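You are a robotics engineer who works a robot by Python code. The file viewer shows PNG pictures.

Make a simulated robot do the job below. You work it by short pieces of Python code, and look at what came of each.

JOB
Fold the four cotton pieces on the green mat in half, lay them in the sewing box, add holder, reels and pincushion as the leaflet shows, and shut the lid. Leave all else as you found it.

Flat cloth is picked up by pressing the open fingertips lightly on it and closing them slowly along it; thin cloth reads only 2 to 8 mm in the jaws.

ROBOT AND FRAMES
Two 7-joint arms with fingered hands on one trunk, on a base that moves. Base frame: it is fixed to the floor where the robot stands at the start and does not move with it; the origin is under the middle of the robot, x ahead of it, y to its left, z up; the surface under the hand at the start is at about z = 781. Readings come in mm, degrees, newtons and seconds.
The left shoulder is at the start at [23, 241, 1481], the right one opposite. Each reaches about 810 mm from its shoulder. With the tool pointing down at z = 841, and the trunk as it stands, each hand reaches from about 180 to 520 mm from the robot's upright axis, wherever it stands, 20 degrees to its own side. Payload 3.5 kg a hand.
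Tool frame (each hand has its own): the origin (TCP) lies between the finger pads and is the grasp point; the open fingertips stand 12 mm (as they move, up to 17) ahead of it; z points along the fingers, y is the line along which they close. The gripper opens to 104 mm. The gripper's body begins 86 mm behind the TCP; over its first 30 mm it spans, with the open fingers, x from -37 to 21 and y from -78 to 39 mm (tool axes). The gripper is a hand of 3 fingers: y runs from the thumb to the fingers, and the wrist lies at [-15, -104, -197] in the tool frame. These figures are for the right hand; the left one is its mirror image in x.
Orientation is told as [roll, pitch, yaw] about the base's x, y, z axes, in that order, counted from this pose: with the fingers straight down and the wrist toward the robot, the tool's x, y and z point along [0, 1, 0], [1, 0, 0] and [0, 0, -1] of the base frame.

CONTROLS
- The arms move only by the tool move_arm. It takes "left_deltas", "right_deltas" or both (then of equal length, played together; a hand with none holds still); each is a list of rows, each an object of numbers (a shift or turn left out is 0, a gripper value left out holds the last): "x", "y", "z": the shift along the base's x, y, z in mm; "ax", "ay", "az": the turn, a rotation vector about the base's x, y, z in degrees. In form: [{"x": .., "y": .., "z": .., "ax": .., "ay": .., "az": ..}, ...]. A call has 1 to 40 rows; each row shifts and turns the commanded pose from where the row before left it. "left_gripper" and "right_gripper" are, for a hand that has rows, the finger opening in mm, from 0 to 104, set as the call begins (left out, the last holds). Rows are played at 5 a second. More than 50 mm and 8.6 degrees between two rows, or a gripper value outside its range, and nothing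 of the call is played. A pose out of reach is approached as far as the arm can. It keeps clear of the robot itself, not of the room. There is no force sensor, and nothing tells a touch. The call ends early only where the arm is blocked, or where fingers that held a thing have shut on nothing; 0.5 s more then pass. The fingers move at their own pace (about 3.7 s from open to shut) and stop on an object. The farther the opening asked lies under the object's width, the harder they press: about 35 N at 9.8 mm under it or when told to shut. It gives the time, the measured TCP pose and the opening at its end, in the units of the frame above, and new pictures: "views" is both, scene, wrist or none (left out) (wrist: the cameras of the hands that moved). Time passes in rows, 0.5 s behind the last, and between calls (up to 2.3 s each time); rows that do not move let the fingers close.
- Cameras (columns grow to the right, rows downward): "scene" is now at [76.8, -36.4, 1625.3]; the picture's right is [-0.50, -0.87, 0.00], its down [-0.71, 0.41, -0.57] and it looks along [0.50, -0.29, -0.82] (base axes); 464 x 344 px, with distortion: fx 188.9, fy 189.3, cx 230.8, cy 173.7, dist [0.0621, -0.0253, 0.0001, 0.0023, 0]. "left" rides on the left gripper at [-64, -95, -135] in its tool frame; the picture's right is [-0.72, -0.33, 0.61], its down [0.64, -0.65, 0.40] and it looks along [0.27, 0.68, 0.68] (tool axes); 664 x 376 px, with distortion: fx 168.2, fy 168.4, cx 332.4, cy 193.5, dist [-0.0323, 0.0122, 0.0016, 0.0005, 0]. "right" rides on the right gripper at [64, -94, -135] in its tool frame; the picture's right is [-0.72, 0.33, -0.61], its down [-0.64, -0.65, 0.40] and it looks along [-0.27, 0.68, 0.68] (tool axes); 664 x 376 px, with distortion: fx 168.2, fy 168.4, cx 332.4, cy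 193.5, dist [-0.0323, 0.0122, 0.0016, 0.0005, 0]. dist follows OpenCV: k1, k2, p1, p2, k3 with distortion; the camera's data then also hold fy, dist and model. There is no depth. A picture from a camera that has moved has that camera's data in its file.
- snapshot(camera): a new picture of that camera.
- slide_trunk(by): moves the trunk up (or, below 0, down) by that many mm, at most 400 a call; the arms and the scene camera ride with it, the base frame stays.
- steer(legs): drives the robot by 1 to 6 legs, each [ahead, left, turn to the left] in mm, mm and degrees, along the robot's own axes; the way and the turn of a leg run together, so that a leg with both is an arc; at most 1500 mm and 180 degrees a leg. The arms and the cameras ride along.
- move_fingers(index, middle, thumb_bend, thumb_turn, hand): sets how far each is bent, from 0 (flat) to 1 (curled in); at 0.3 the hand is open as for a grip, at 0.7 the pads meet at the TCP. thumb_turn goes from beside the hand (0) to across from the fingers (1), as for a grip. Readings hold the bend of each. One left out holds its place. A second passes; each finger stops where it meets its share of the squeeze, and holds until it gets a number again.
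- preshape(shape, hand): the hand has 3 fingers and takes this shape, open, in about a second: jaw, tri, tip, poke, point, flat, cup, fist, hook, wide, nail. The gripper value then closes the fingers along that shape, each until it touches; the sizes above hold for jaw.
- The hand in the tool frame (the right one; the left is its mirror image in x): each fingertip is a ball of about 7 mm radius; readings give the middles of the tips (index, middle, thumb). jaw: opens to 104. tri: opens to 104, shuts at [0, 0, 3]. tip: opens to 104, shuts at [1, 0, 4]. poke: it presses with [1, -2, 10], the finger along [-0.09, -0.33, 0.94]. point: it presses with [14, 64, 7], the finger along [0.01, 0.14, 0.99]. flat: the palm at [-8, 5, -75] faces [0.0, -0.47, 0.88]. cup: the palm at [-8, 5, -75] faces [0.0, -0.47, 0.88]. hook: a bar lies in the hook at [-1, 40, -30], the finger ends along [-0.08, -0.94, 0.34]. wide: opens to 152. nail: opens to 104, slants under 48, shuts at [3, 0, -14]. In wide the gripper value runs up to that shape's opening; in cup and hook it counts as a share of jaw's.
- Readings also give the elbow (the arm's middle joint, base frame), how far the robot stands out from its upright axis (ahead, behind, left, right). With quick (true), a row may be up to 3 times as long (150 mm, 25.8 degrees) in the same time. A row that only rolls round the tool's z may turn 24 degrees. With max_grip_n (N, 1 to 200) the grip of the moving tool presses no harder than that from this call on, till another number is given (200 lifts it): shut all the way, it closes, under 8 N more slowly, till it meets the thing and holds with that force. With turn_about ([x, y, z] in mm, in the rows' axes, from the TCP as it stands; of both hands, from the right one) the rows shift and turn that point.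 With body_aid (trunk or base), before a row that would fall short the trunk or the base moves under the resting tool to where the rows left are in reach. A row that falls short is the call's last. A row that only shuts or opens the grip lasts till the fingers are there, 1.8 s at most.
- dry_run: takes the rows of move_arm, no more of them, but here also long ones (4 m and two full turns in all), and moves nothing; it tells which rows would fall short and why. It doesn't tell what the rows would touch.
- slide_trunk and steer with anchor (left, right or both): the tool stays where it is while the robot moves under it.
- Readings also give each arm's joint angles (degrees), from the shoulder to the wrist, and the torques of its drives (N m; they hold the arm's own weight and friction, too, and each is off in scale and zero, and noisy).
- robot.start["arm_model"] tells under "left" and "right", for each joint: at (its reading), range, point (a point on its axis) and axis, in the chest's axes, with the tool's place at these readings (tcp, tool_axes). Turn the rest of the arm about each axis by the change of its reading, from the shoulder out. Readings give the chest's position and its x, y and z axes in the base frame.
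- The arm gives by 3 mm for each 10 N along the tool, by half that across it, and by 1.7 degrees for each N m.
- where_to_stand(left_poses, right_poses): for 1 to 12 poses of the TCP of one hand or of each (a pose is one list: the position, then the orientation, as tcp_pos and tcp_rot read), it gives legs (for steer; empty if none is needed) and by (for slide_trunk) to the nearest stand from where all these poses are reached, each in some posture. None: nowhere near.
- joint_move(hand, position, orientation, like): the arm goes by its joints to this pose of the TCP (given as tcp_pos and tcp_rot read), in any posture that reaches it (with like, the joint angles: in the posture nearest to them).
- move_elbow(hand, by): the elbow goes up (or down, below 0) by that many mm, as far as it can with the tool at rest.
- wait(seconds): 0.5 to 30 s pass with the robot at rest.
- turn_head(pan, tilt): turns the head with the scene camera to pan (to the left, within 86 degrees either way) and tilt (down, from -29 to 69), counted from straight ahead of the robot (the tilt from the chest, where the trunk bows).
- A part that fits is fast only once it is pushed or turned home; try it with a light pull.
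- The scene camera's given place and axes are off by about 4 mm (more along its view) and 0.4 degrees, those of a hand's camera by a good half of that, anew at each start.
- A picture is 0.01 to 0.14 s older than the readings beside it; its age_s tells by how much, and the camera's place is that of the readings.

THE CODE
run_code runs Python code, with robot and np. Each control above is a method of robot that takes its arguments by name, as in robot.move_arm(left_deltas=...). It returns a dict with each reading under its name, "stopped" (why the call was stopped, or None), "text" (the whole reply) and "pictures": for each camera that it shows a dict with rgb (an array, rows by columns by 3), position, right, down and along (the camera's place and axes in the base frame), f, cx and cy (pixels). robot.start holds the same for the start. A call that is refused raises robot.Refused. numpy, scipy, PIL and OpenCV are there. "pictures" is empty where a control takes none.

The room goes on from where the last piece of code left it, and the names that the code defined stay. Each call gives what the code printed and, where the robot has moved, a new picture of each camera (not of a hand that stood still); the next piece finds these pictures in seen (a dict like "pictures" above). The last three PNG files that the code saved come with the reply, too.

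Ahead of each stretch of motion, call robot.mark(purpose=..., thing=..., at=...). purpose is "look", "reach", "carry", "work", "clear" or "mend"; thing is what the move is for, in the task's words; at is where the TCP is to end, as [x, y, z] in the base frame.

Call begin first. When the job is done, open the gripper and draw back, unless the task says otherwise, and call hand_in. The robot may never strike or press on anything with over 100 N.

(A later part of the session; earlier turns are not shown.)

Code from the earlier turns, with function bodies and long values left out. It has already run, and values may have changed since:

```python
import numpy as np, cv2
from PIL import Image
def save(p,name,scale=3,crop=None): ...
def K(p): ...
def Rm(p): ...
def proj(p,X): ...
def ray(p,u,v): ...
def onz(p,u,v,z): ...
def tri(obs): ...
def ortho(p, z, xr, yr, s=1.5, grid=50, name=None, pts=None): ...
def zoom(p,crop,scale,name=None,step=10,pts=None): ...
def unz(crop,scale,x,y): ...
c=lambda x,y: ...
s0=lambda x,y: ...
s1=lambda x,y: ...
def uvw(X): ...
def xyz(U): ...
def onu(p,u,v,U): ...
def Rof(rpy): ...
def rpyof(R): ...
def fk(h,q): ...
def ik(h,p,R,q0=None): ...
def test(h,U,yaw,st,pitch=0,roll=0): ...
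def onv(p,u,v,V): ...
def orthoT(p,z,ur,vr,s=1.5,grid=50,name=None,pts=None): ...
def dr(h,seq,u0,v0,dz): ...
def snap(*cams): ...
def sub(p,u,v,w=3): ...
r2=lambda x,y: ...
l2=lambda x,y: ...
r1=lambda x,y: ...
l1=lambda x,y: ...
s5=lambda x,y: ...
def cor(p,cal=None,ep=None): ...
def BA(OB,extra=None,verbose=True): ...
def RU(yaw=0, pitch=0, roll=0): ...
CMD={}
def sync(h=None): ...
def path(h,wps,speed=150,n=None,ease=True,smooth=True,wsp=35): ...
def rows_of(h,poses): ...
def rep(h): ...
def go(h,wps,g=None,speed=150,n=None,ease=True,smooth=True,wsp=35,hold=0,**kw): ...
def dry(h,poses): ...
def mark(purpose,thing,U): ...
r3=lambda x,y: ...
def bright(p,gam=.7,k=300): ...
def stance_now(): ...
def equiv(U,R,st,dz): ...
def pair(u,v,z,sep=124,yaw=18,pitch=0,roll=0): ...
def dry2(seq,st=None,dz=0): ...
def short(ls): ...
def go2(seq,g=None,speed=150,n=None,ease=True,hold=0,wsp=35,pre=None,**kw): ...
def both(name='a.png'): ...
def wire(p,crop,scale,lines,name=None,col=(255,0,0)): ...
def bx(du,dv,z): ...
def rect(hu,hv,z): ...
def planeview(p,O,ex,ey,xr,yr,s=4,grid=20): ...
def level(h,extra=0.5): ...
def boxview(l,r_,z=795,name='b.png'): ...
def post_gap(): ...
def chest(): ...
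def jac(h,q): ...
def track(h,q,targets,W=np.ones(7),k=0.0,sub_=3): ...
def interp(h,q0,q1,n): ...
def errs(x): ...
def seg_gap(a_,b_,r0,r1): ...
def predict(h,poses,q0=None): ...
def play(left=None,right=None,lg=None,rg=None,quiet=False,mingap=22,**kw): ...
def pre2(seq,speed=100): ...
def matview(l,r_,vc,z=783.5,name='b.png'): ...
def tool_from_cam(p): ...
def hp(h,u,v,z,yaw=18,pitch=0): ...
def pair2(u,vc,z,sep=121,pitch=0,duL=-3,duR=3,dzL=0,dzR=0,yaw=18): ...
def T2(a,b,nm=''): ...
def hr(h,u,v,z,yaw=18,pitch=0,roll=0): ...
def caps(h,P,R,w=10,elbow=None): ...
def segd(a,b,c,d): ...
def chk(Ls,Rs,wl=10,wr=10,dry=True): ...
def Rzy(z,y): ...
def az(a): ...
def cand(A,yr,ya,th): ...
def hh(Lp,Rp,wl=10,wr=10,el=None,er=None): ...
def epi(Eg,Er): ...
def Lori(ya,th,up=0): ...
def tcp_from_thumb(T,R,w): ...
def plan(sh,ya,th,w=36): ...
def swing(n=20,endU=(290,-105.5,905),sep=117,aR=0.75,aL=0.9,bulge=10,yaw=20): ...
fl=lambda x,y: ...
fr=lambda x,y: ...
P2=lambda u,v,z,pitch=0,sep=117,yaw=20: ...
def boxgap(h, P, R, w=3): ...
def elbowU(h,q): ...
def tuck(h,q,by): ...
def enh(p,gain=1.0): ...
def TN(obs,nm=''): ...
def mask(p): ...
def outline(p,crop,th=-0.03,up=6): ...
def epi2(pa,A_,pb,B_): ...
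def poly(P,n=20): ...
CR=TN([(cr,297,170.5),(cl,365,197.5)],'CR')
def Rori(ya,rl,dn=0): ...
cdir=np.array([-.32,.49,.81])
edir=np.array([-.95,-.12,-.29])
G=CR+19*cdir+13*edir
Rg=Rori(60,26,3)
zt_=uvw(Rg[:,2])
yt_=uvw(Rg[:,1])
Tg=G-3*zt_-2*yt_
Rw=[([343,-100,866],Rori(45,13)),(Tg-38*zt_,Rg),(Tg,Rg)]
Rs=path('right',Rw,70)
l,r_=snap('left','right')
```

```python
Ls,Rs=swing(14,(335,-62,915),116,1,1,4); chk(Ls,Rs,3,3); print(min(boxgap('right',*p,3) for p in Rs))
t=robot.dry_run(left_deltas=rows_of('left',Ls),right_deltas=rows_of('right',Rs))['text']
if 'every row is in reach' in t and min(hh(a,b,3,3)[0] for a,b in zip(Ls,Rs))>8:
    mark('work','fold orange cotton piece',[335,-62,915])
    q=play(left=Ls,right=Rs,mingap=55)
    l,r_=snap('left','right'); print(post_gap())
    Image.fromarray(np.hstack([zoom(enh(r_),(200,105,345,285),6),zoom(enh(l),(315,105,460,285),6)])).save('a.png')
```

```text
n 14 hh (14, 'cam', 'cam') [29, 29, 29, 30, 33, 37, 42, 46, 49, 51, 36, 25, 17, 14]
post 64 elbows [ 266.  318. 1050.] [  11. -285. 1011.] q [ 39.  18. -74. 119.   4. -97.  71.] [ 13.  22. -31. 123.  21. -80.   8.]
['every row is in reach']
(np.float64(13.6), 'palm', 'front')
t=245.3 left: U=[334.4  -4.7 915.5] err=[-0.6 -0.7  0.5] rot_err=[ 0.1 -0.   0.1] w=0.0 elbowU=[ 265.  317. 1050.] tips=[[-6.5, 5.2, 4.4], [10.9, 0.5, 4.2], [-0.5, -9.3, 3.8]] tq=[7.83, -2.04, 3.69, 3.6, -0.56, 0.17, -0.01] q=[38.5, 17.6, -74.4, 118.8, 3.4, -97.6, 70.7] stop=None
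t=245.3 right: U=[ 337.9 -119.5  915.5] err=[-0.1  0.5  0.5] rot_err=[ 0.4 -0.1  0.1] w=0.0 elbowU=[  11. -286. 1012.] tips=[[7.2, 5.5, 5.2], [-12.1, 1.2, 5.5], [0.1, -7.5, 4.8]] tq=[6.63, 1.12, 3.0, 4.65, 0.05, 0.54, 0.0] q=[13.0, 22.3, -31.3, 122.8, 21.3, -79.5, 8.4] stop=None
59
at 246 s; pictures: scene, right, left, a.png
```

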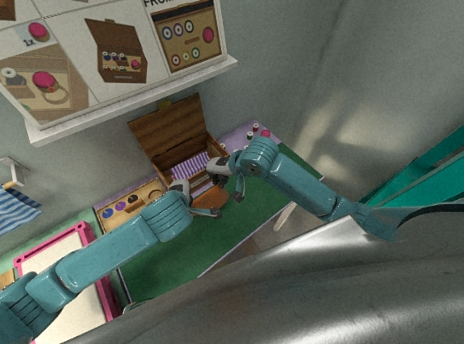

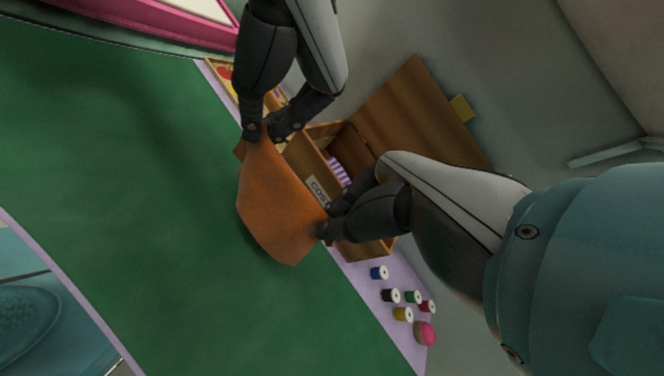

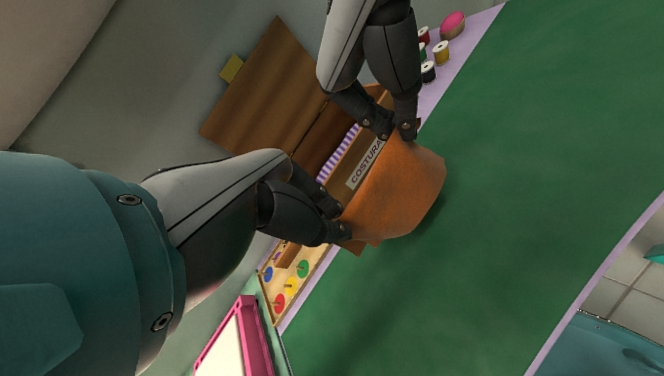

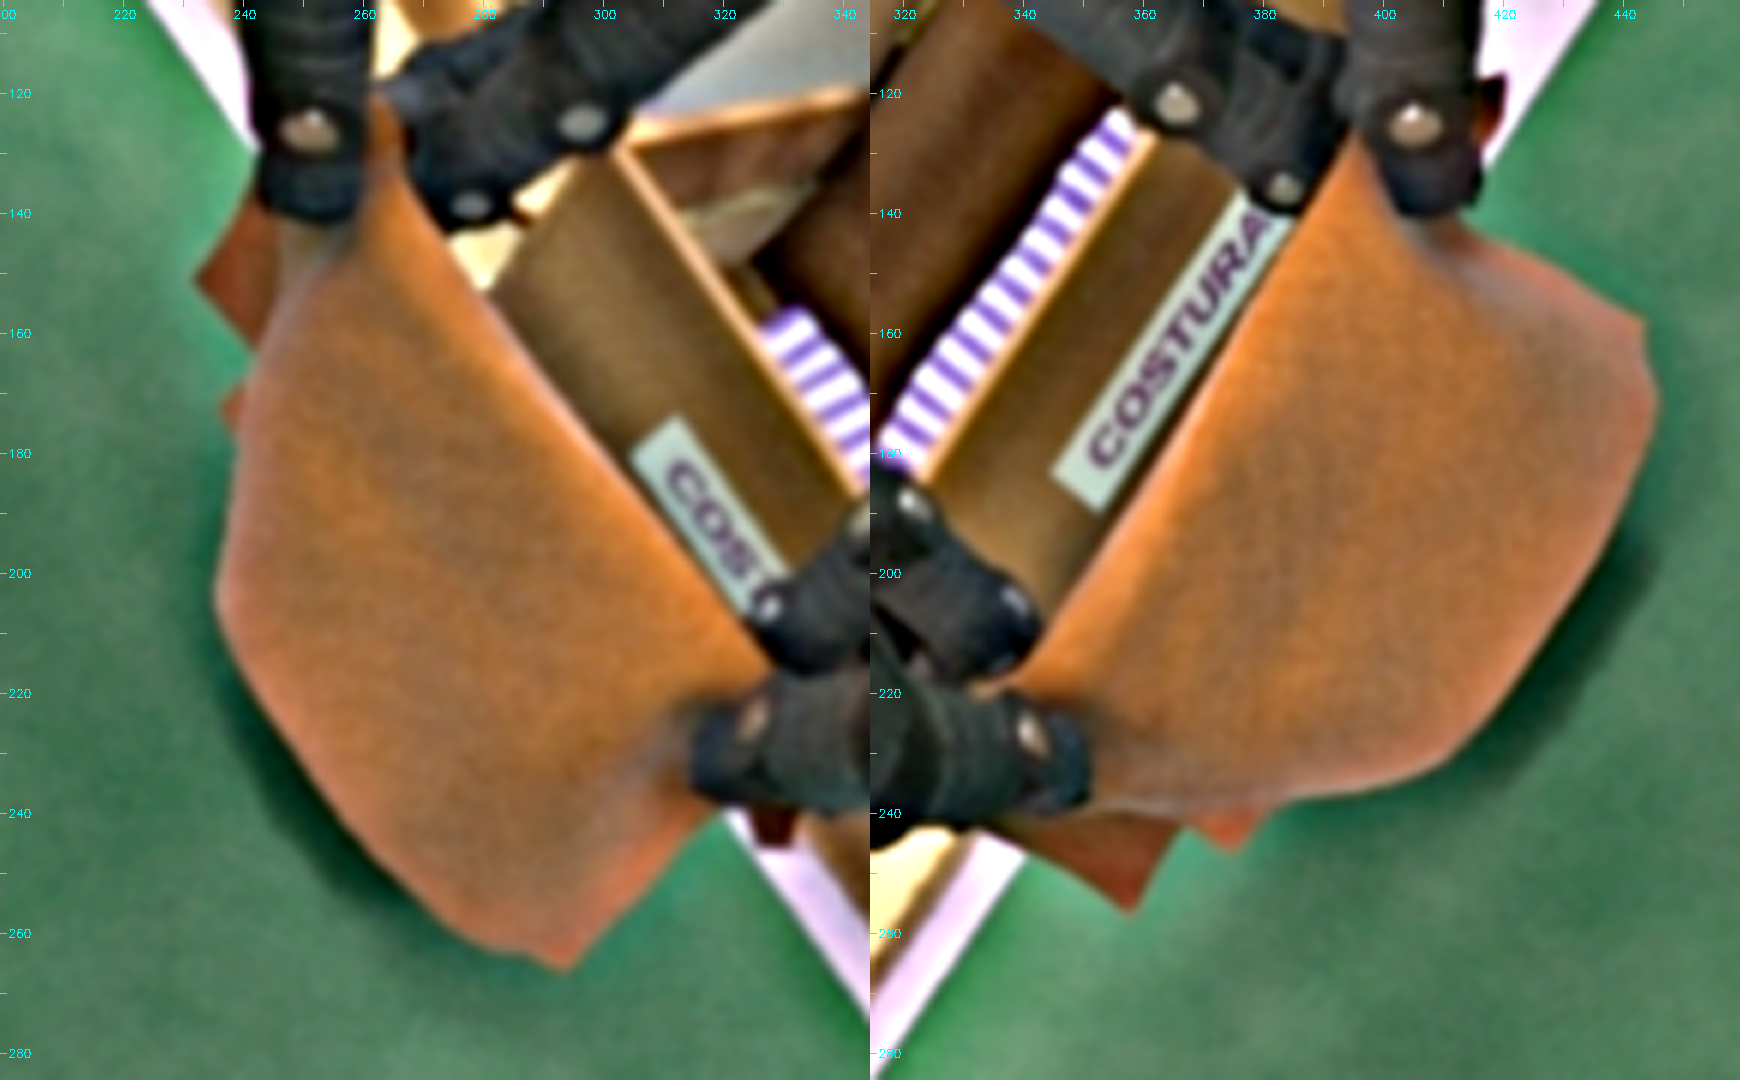

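```python
cl,cr=cor(l),cor(r_)
TN([(cr,231.3,150.5),(cl,357.7,256.3)],'corner A'); TN([(cr,235.5,172),(cl,374.5,246.5)],'corner B'); TN([(cr,293.5,266),(cl,443.3,158)],'NR')
print('lower edge'); E=epi2(cr,[(235,203),(238,216),(246,229),(256,243),(267,254),(279,262)],cl,poly([(385,238),(398,236),(408,232),(418,224),(428,210),(438,193),(445.5,172),(443.3,158)]))
print('crease'); E=epi2(cr,[(275,145),(290,168),(305,187),(320,205)],cl,poly([(340,217),(350,202),(362,183),(375,160),(388,140),(394,128)]))
s=snap('scene'); zoom(bright(s),(170,160,260,235),10,'b.png');
```

```text
corner A [335.3  22.1 847.5] [array([ 0.3, -0.2]), array([0.3, 0.2])]
corner B [3.327e+02 5.000e-01 8.296e+02] [array([ 0.5, -0.3]), array([0.5, 0.3])]
NR [ 322.  -145.2  836. ] [array([ 0.2, -0.2]), array([0.3, 0.1])]
lower edge
[235 203] [407. 232.] [306.1 -40.1 837.1] 0.0
[238 216] [425. 214.] [287.1 -62.9 876.9] 0.0
[246 229] [427. 211.] [299.6 -73.9 840. ] 1.8
[256 243] [427. 211.] [333.4 -93.7 742.8] 2.5
[267 254] [424. 215.] [ 479.7 -154.6  336.1] 0.0
[279 262] [445. 174.] [ 315.3 -131.4  821.1] 0.0
crease
[275 145] [368. 172.] [294.2 -52.2 972.1] 0.0
[290 168] [349. 204.] [400.4 -27.2 846.4] 0.3
[305 187] [365. 178.] [379.4 -68.9 874.3] 0.0
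[320 205] [389. 138.] [328.7 -98.4 936. ] 0.0
at 246 s; pictures: b.png
```

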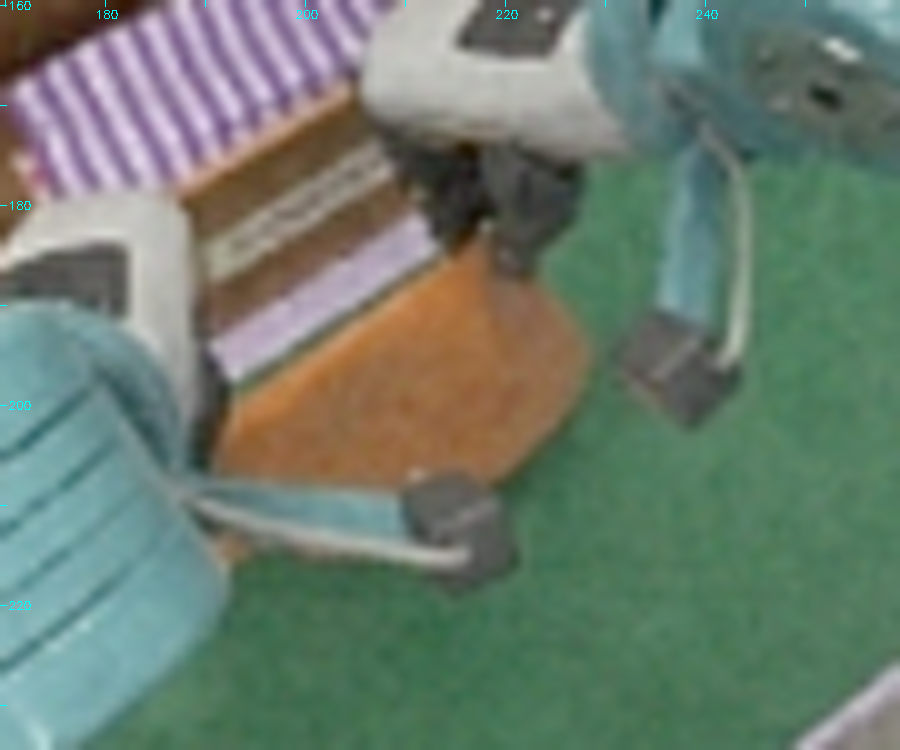

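```python
P3=lambda u,v,z,pitch=0: P2(u,v,z,pitch,116)
seq=[P3(300,-58,903),P3(276,-55,884),P3(298,-55,864),P3(335,-55,832),P3(365,-55,806)]
Rs=path('right',[a[1] for a in seq],75); Ls=path('left',[a[0] for a in seq],75,len(Rs)); chk(Ls,Rs,3,3)
t=robot.dry_run(left_deltas=rows_of('left',Ls),right_deltas=rows_of('right',Rs))['text']
if 'every row is in reach' in t:
    mark('work','fold orange cotton piece',[365,-55,806])
    q=play(left=Ls,right=Rs,mingap=48)
    l,r_=snap('left','right'); print(post_gap()); matview(l,r_,-55)
    Image.fromarray(np.hstack([zoom(enh(r_),(140,95,345,325),4.5),zoom(enh(l),(315,95,520,325),4.5)])).save('a.png')
```

```text
n 16 hh (14, 'cam', 'cam') [14, 14, 14, 14, 14, 14, 14, 14, 14, 14, 14, 14, 14, 14, 14, 14]
post 62 elbows [ 251.  330. 1041.] [  14. -263. 1004.] q [ 35.  19. -79.  99.  -1. -75.  75.] [ 13.  18. -36.  99.  17. -58.   4.]
["left hand would fall short: row 6 (row 6: the arm would meet the robot's body; short by 8.0 mm and 0.0 degrees; another posture of the arm reaches the last pose; with body_aid the robot looks for a place from which the rows are in reach)"]
at 246 s; pictures: scene
```

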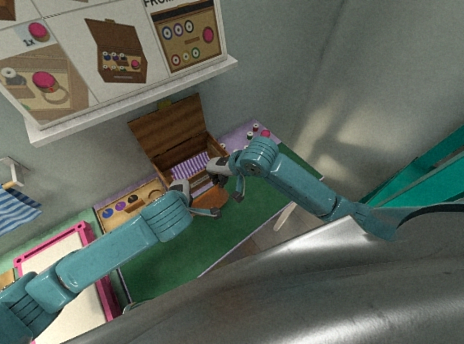

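```python
seq=[P3(304,-70,902),P3(284,-76,882),P3(304,-76,862),P3(338,-76,831),P3(365,-76,806)]
Rs=path('right',[a[1] for a in seq],75); Ls=path('left',[a[0] for a in seq],75,len(Rs)); chk(Ls,Rs,3,3)
t=robot.dry_run(left_deltas=rows_of('left',Ls),right_deltas=rows_of('right',Rs))['text']
if 'every row is in reach' in t:
    mark('work','fold orange cotton piece',[365,-76,806])
    q=play(left=Ls,right=Rs,mingap=45)
    l,r_=snap('left','right'); print(post_gap()); matview(l,r_,-76)
    Image.fromarray(np.hstack([zoom(enh(r_),(140,95,345,325),4.5),zoom(enh(l),(315,95,520,325),4.5)])).save('a.png')
```

```text
n 15 hh (14, 'cam', 'cam') [14, 14, 14, 14, 14, 14, 14, 14, 14, 14, 14, 14, 14, 14, 14]
post 51 elbows [ 251.  309. 1039.] [  10. -275. 1007.] q [ 36.  16. -79.  96.  -1. -76.  74.] [ 12.  20. -34.  99.  21. -58.   1.]
['every row is in reach']
post gap 51
t=248.8 left: U=[365.  -18.5 806.4] err=[ 0.  -0.5  0.4] rot_err=[ 0.2 -0.1  0. ] w=0.0 elbowU=[ 249.  308. 1037.] tips=[[-6.5, 5.2, 4.4], [10.9, 0.5, 4.2], [-0.5, -9.3, 3.8]] tq=[7.85, -1.6, 3.71, 4.06, -0.54, 0.23, 0.07] q=[35.2, 15.3, -78.1, 95.4, -1.7, -75.7, 73.5] stop=None
t=248.8 right: U=[ 367.2 -133.6  806. ] err=[-0.8  0.4  0. ] rot_err=[0.  0.2 0.2] w=0.0 elbowU=[  11. -275. 1008.] tips=[[7.2, 5.5, 5.2], [-12.1, 1.2, 5.5], [0.1, -7.5, 4.8]] tq=[6.88, 0.06, 2.74, 4.93, -0.04, 0.65, 0.05] q=[12.5, 20.3, -33.8, 99.2, 21.0, -57.9, 1.2] stop=None
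70
at 249 s; pictures: scene, right, left, b.png, a.png
```

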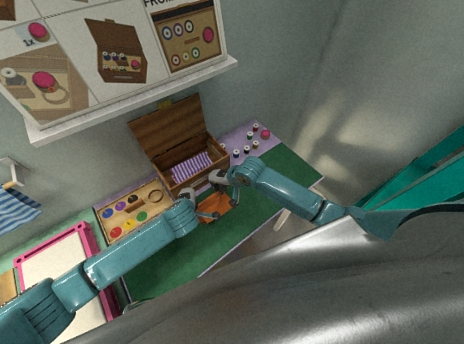

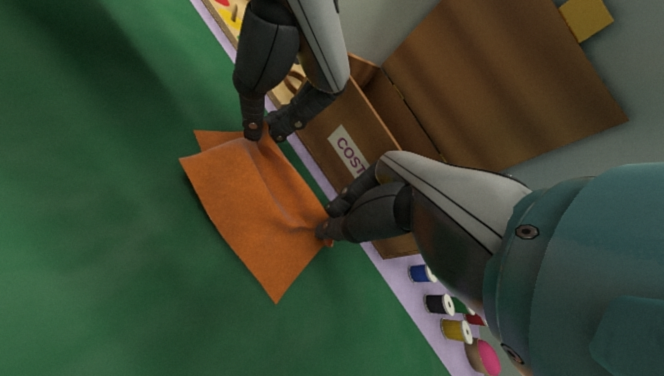

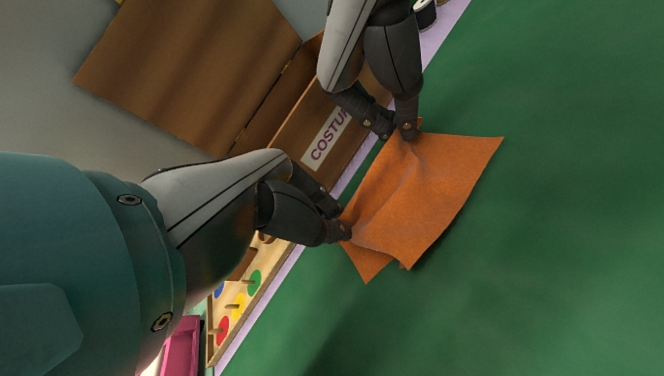

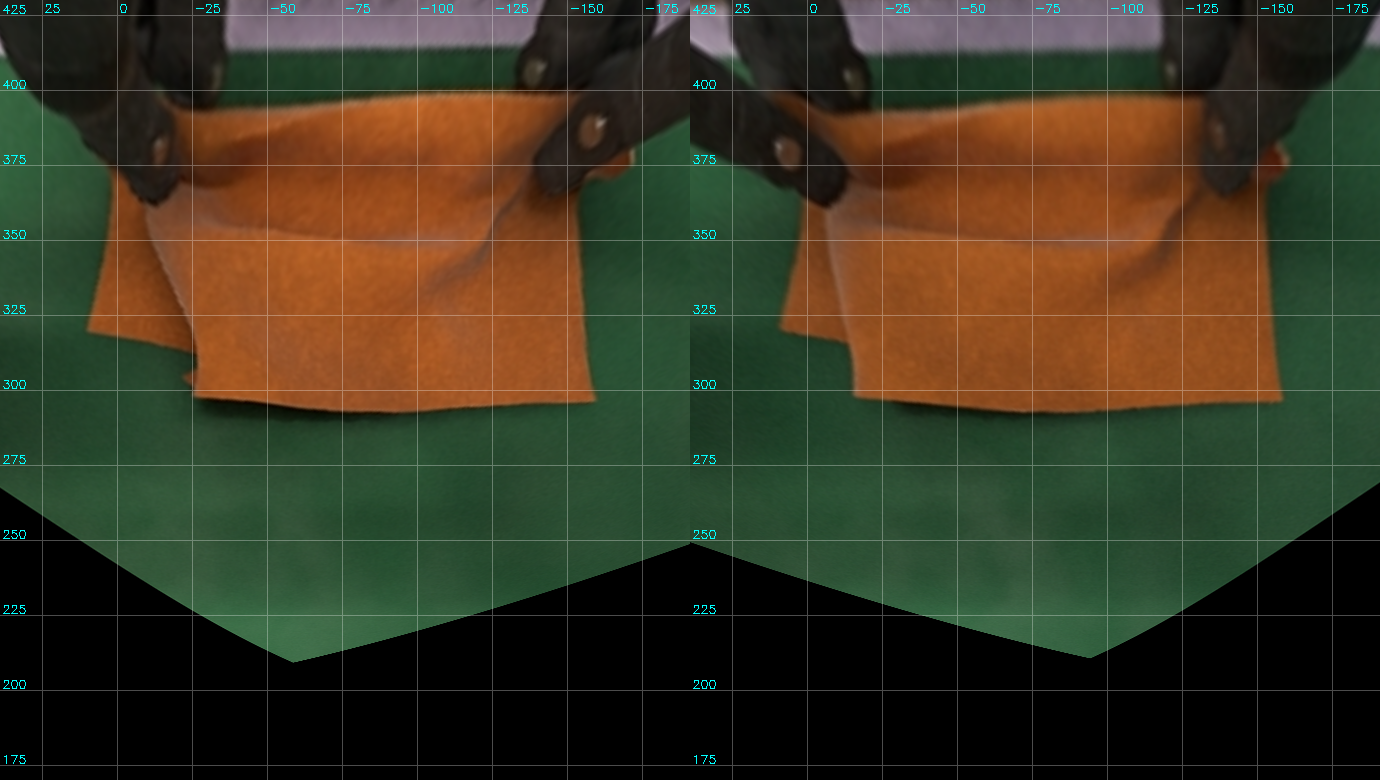

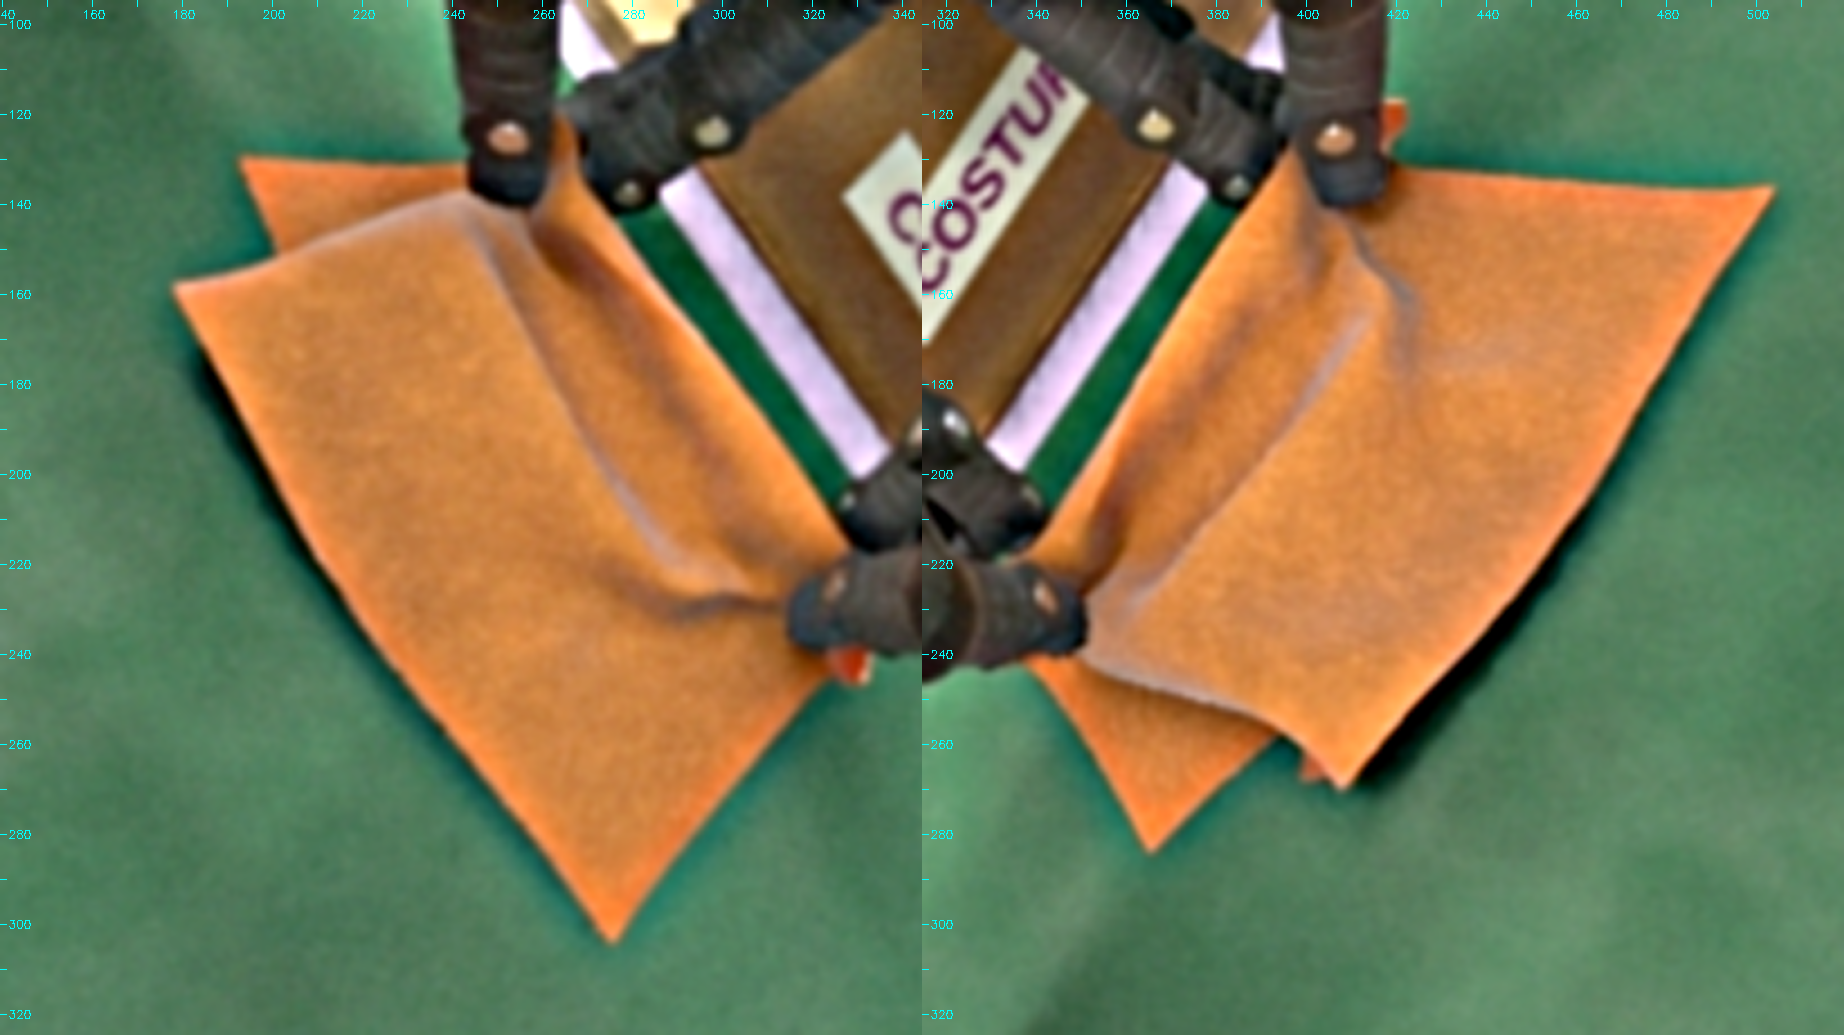

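```python
mark('mend','orange cotton piece, pleat at the left end',[358,-12,830])
q=go('left',[hr('left',361,-18,808,20,0)],g=34,n=2,hold=2)
sync('left')
q=go('left',[hr('left',355,-12,836,20,0)],n=3)
l,r_=snap('left','right'); matview(l,r_,-76)
Image.fromarray(np.hstack([zoom(enh(r_),(140,95,345,325),4.5),zoom(enh(l),(315,95,520,325),4.5)])).save('a.png')
```

```text
t=249.9 left: U=[360.5 -18.2 808.6] err=[-0.5 -0.2  0.6] rot_err=[ 0.1 -0.   0. ] w=33.9 elbowU=[ 251.  309. 1038.] tips=[[-6.6, 24.4, 3.7], [11.2, 23.5, 4.2], [0.1, -25.0, 2.5]] tq=[7.81, -2.51, 3.9, 3.94, -0.52, 0.17, 0.03] q=[35.7, 15.5, -79.1, 96.6, -1.5, -76.7, 74.6] stop=None
t=251.0 left: U=[355.  -12.1 835.7] err=[ 0.  -0.1 -0.3] rot_err=[ 0.1 -0.   0. ] w=34.2 elbowU=[ 254.  317. 1041.] tips=[[-6.6, 24.4, 3.7], [11.2, 23.5, 4.2], [0.1, -25.0, 2.5]] tq=[7.81, -1.65, 3.77, 4.47, -0.45, 0.15, 0.02] q=[36.1, 17.2, -77.9, 103.3, -0.4, -81.8, 73.2] stop=None
at 251 s; pictures: scene, left, b.png, a.png
```

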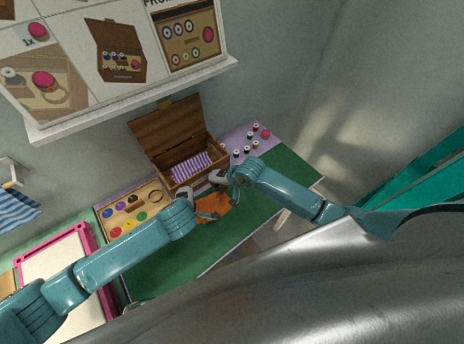

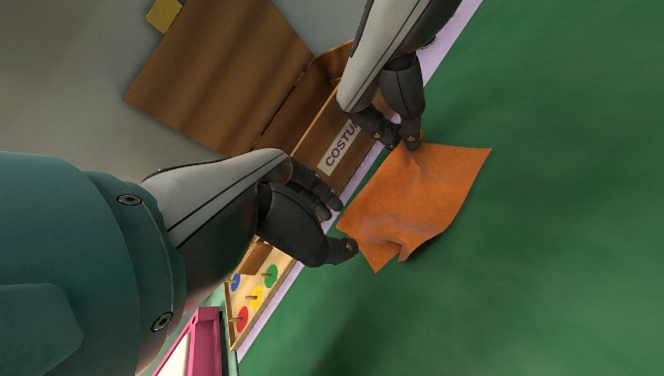

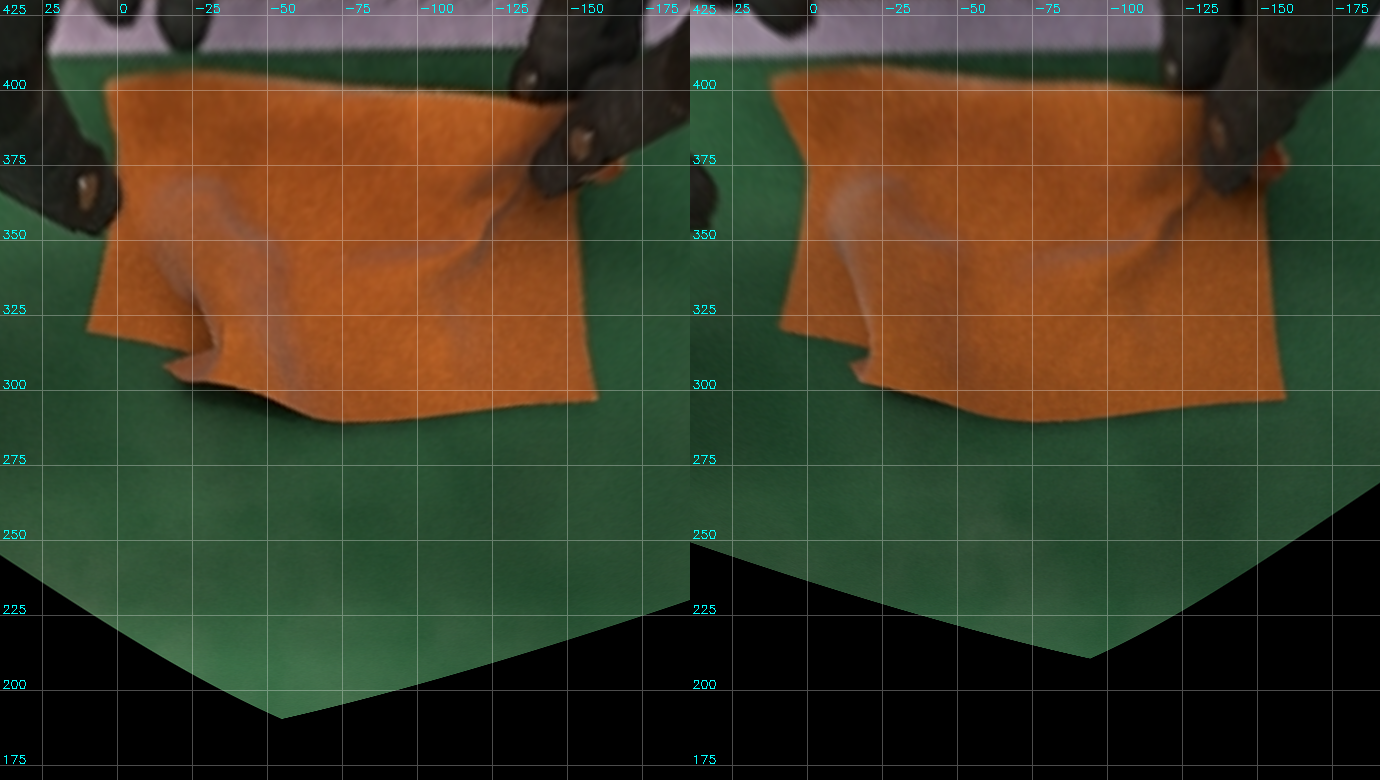

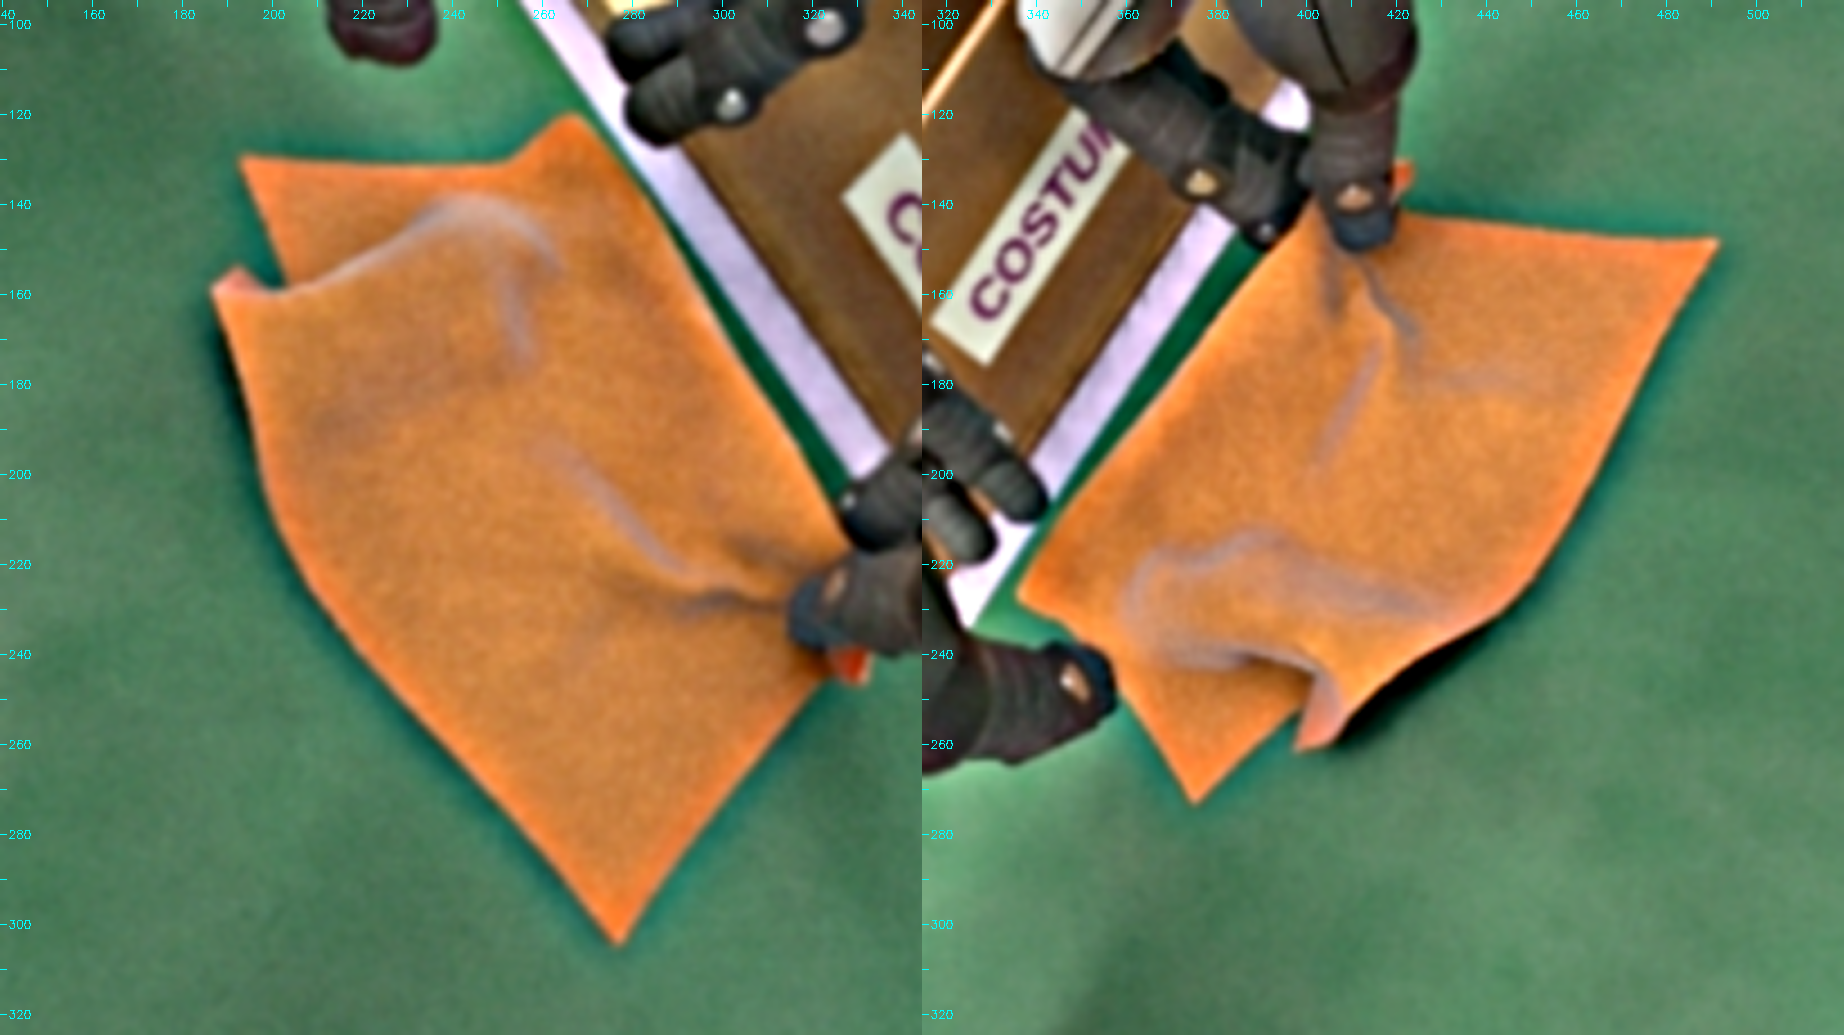

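```python
zoom(bright(r_),(180,105,295,200),12,'a.png'); zoom(bright(l),(328,200,438,285),12,'b.png')
cl,cr=cor(l),cor(r_)
TN([(cr,192.3,129),(cl,375,273)],'A'); TN([(cr,192,154),(cl,396.8,261.5)],'B'); TN([(cr,186,158),(cl,405,260)],'B2'); TN([(cr,266.5,119.5),(cl,335,227)],'CL');TN([(cr,252,130.5),(cl,347,235)],'foot')
s=snap('scene'); zoom(bright(s),(175,180,245,235),14,'c.png');
```

```text
A [320.1  10.2 782.9] [array([-0.2,  0.1]), array([-0.2, -0.1])]
B [308.  -15.  784.4] [array([ 0.1, -0. ]), array([0.1, 0.1])]
B2 [300.1 -22.2 792.5] [array([0., 0.]), array([-0.,  0.])]
CL [3.886e+02 5.000e-01 7.995e+02] [array([ 0.6, -0.2]), array([0.4, 0.4])]
foot [3.765e+02 6.000e-01 7.831e+02] [array([ 1.3, -0.6]), array([0.9, 0.8])]
at 251 s; pictures: a.png, b.png, c.png
```

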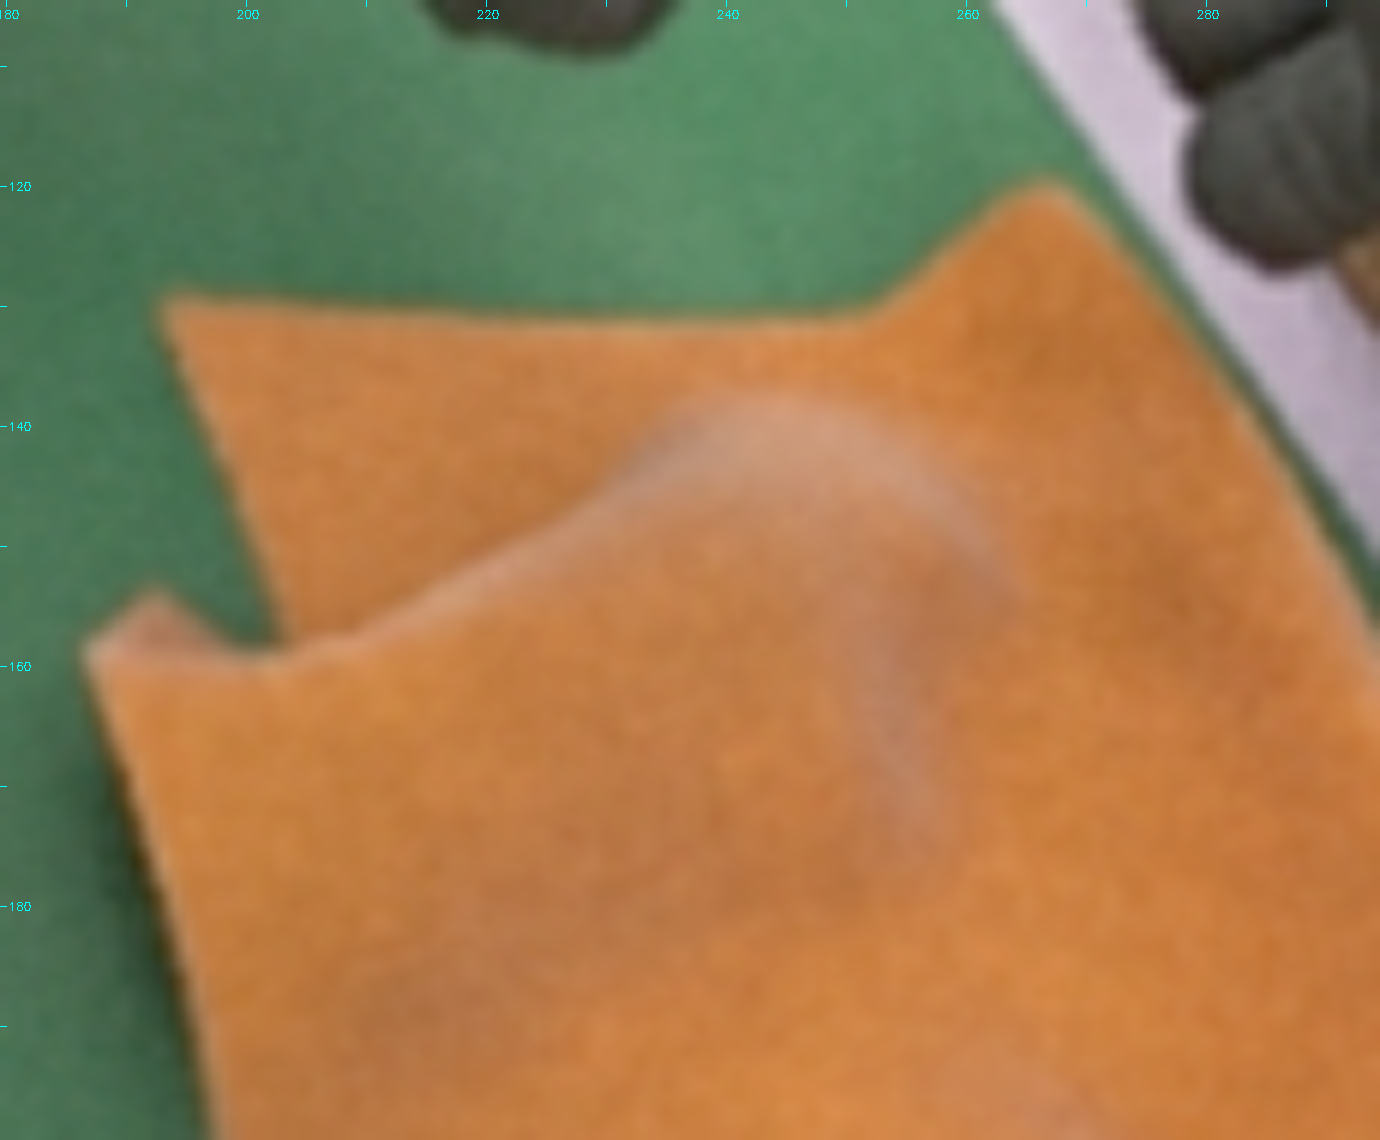

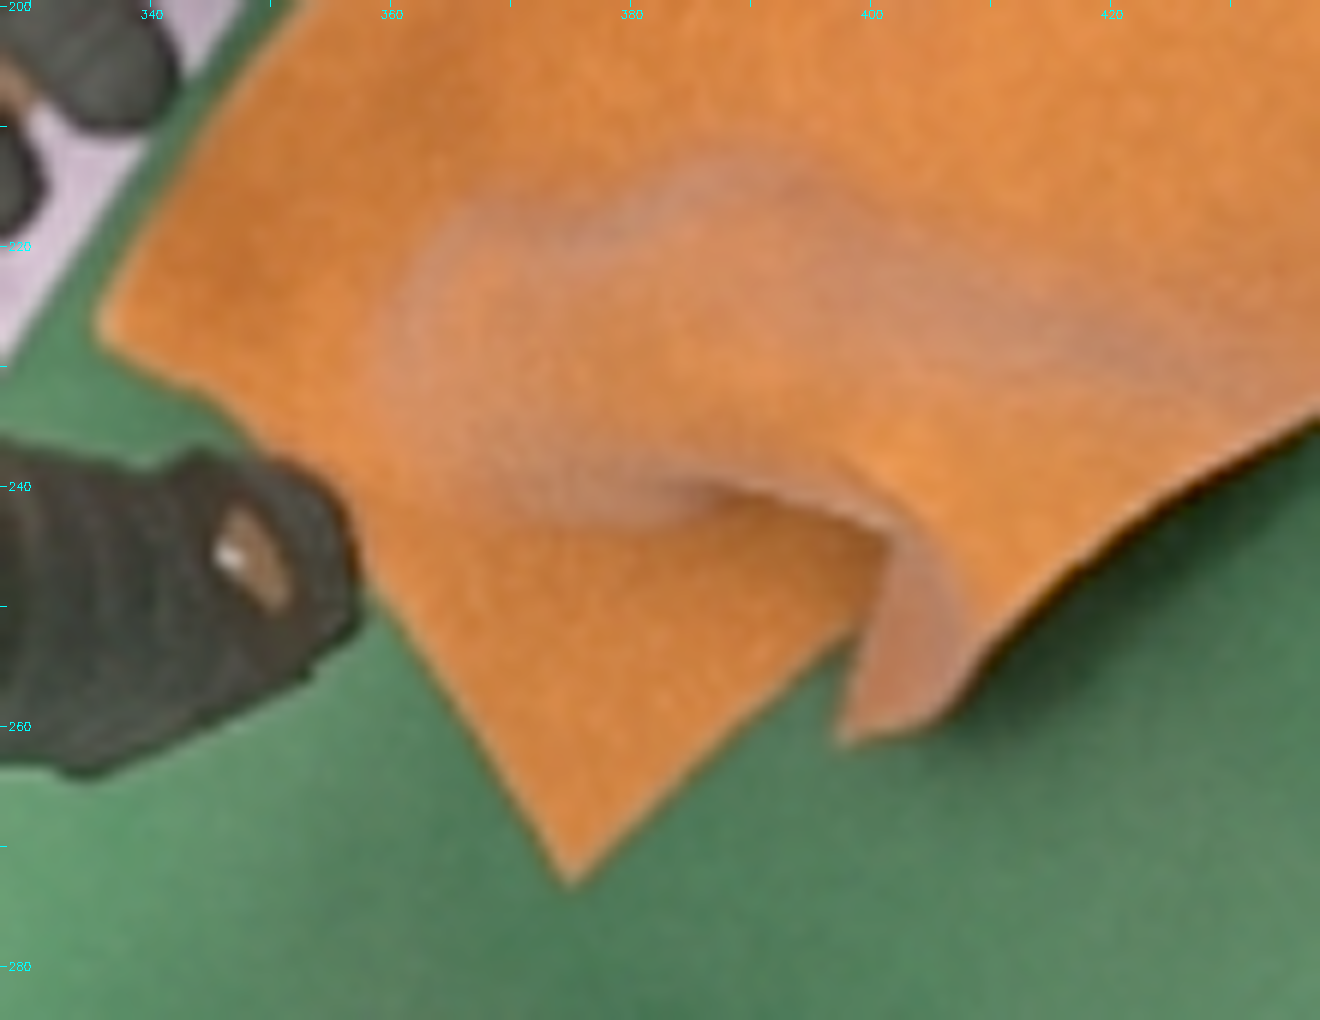

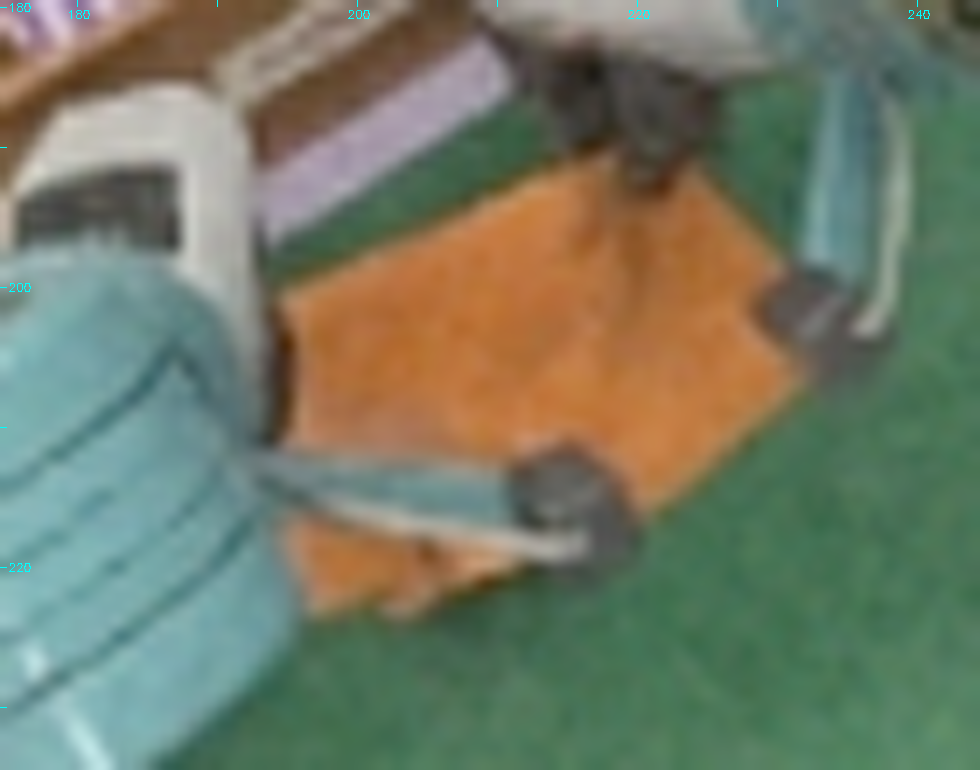

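```python
mark('mend','orange cotton piece, flatten the arch',[342,-180,808])
Rs=path('right',[hr('right',342,-180,808,18,0)],55); Ls=path('left',[hr('left',335,-52,836,16,0)],55,len(Rs)); chk(Ls,Rs,34,3)
q=play(left=Ls,right=Rs,mingap=35); print(post_gap())
l,r_=snap('left','right'); matview(l,r_,-120)
Image.fromarray(np.hstack([zoom(enh(r_),(140,95,345,325),4.5),zoom(enh(l),(315,95,520,325),4.5)])).save('a.png')
```

```text
n 7 hh (21, 'cam', 'cam') [27, 26, 25, 24, 22, 21, 21]
post 47 elbows [ 241.  271. 1033.] [ -20. -306. 1017.] q [ 35.   8. -79.  97.  -4. -87.  77.] [  8.  27. -30. 104.  25. -56.   1.]
['every row is in reach']
post gap 47
t=252.9 left: U=[334.6 -51.9 836.1] err=[-0.4  0.1  0.1] rot_err=[ 0.1 -0.  -0.2] w=34.2 elbowU=[ 243.  271. 1034.] tips=[[-6.6, 24.4, 3.7], [11.2, 23.5, 4.2], [0.1, -25.0, 2.5]] tq=[7.13, -3.22, 3.57, 4.38, -0.55, 0.21, 0.04] q=[35.5, 8.2, -79.2, 97.1, -3.6, -86.7, 77.3] stop=None
t=252.9 right: U=[ 341.9 -179.7  808.4] err=[-0.1  0.3  0.4] rot_err=[0.  0.  0.3] w=0.0 elbowU=[ -20. -306. 1018.] tips=[[7.2, 5.5, 5.2], [-12.1, 1.2, 5.5], [0.1, -7.5, 4.8]] tq=[6.3, 1.98, 3.15, 4.52, 0.02, 0.5, 0.05] q=[7.8, 27.6, -29.7, 104.1, 25.2, -55.9, 0.9] stop=None
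39
at 253 s; pictures: scene, right, left, b.png, a.png
```

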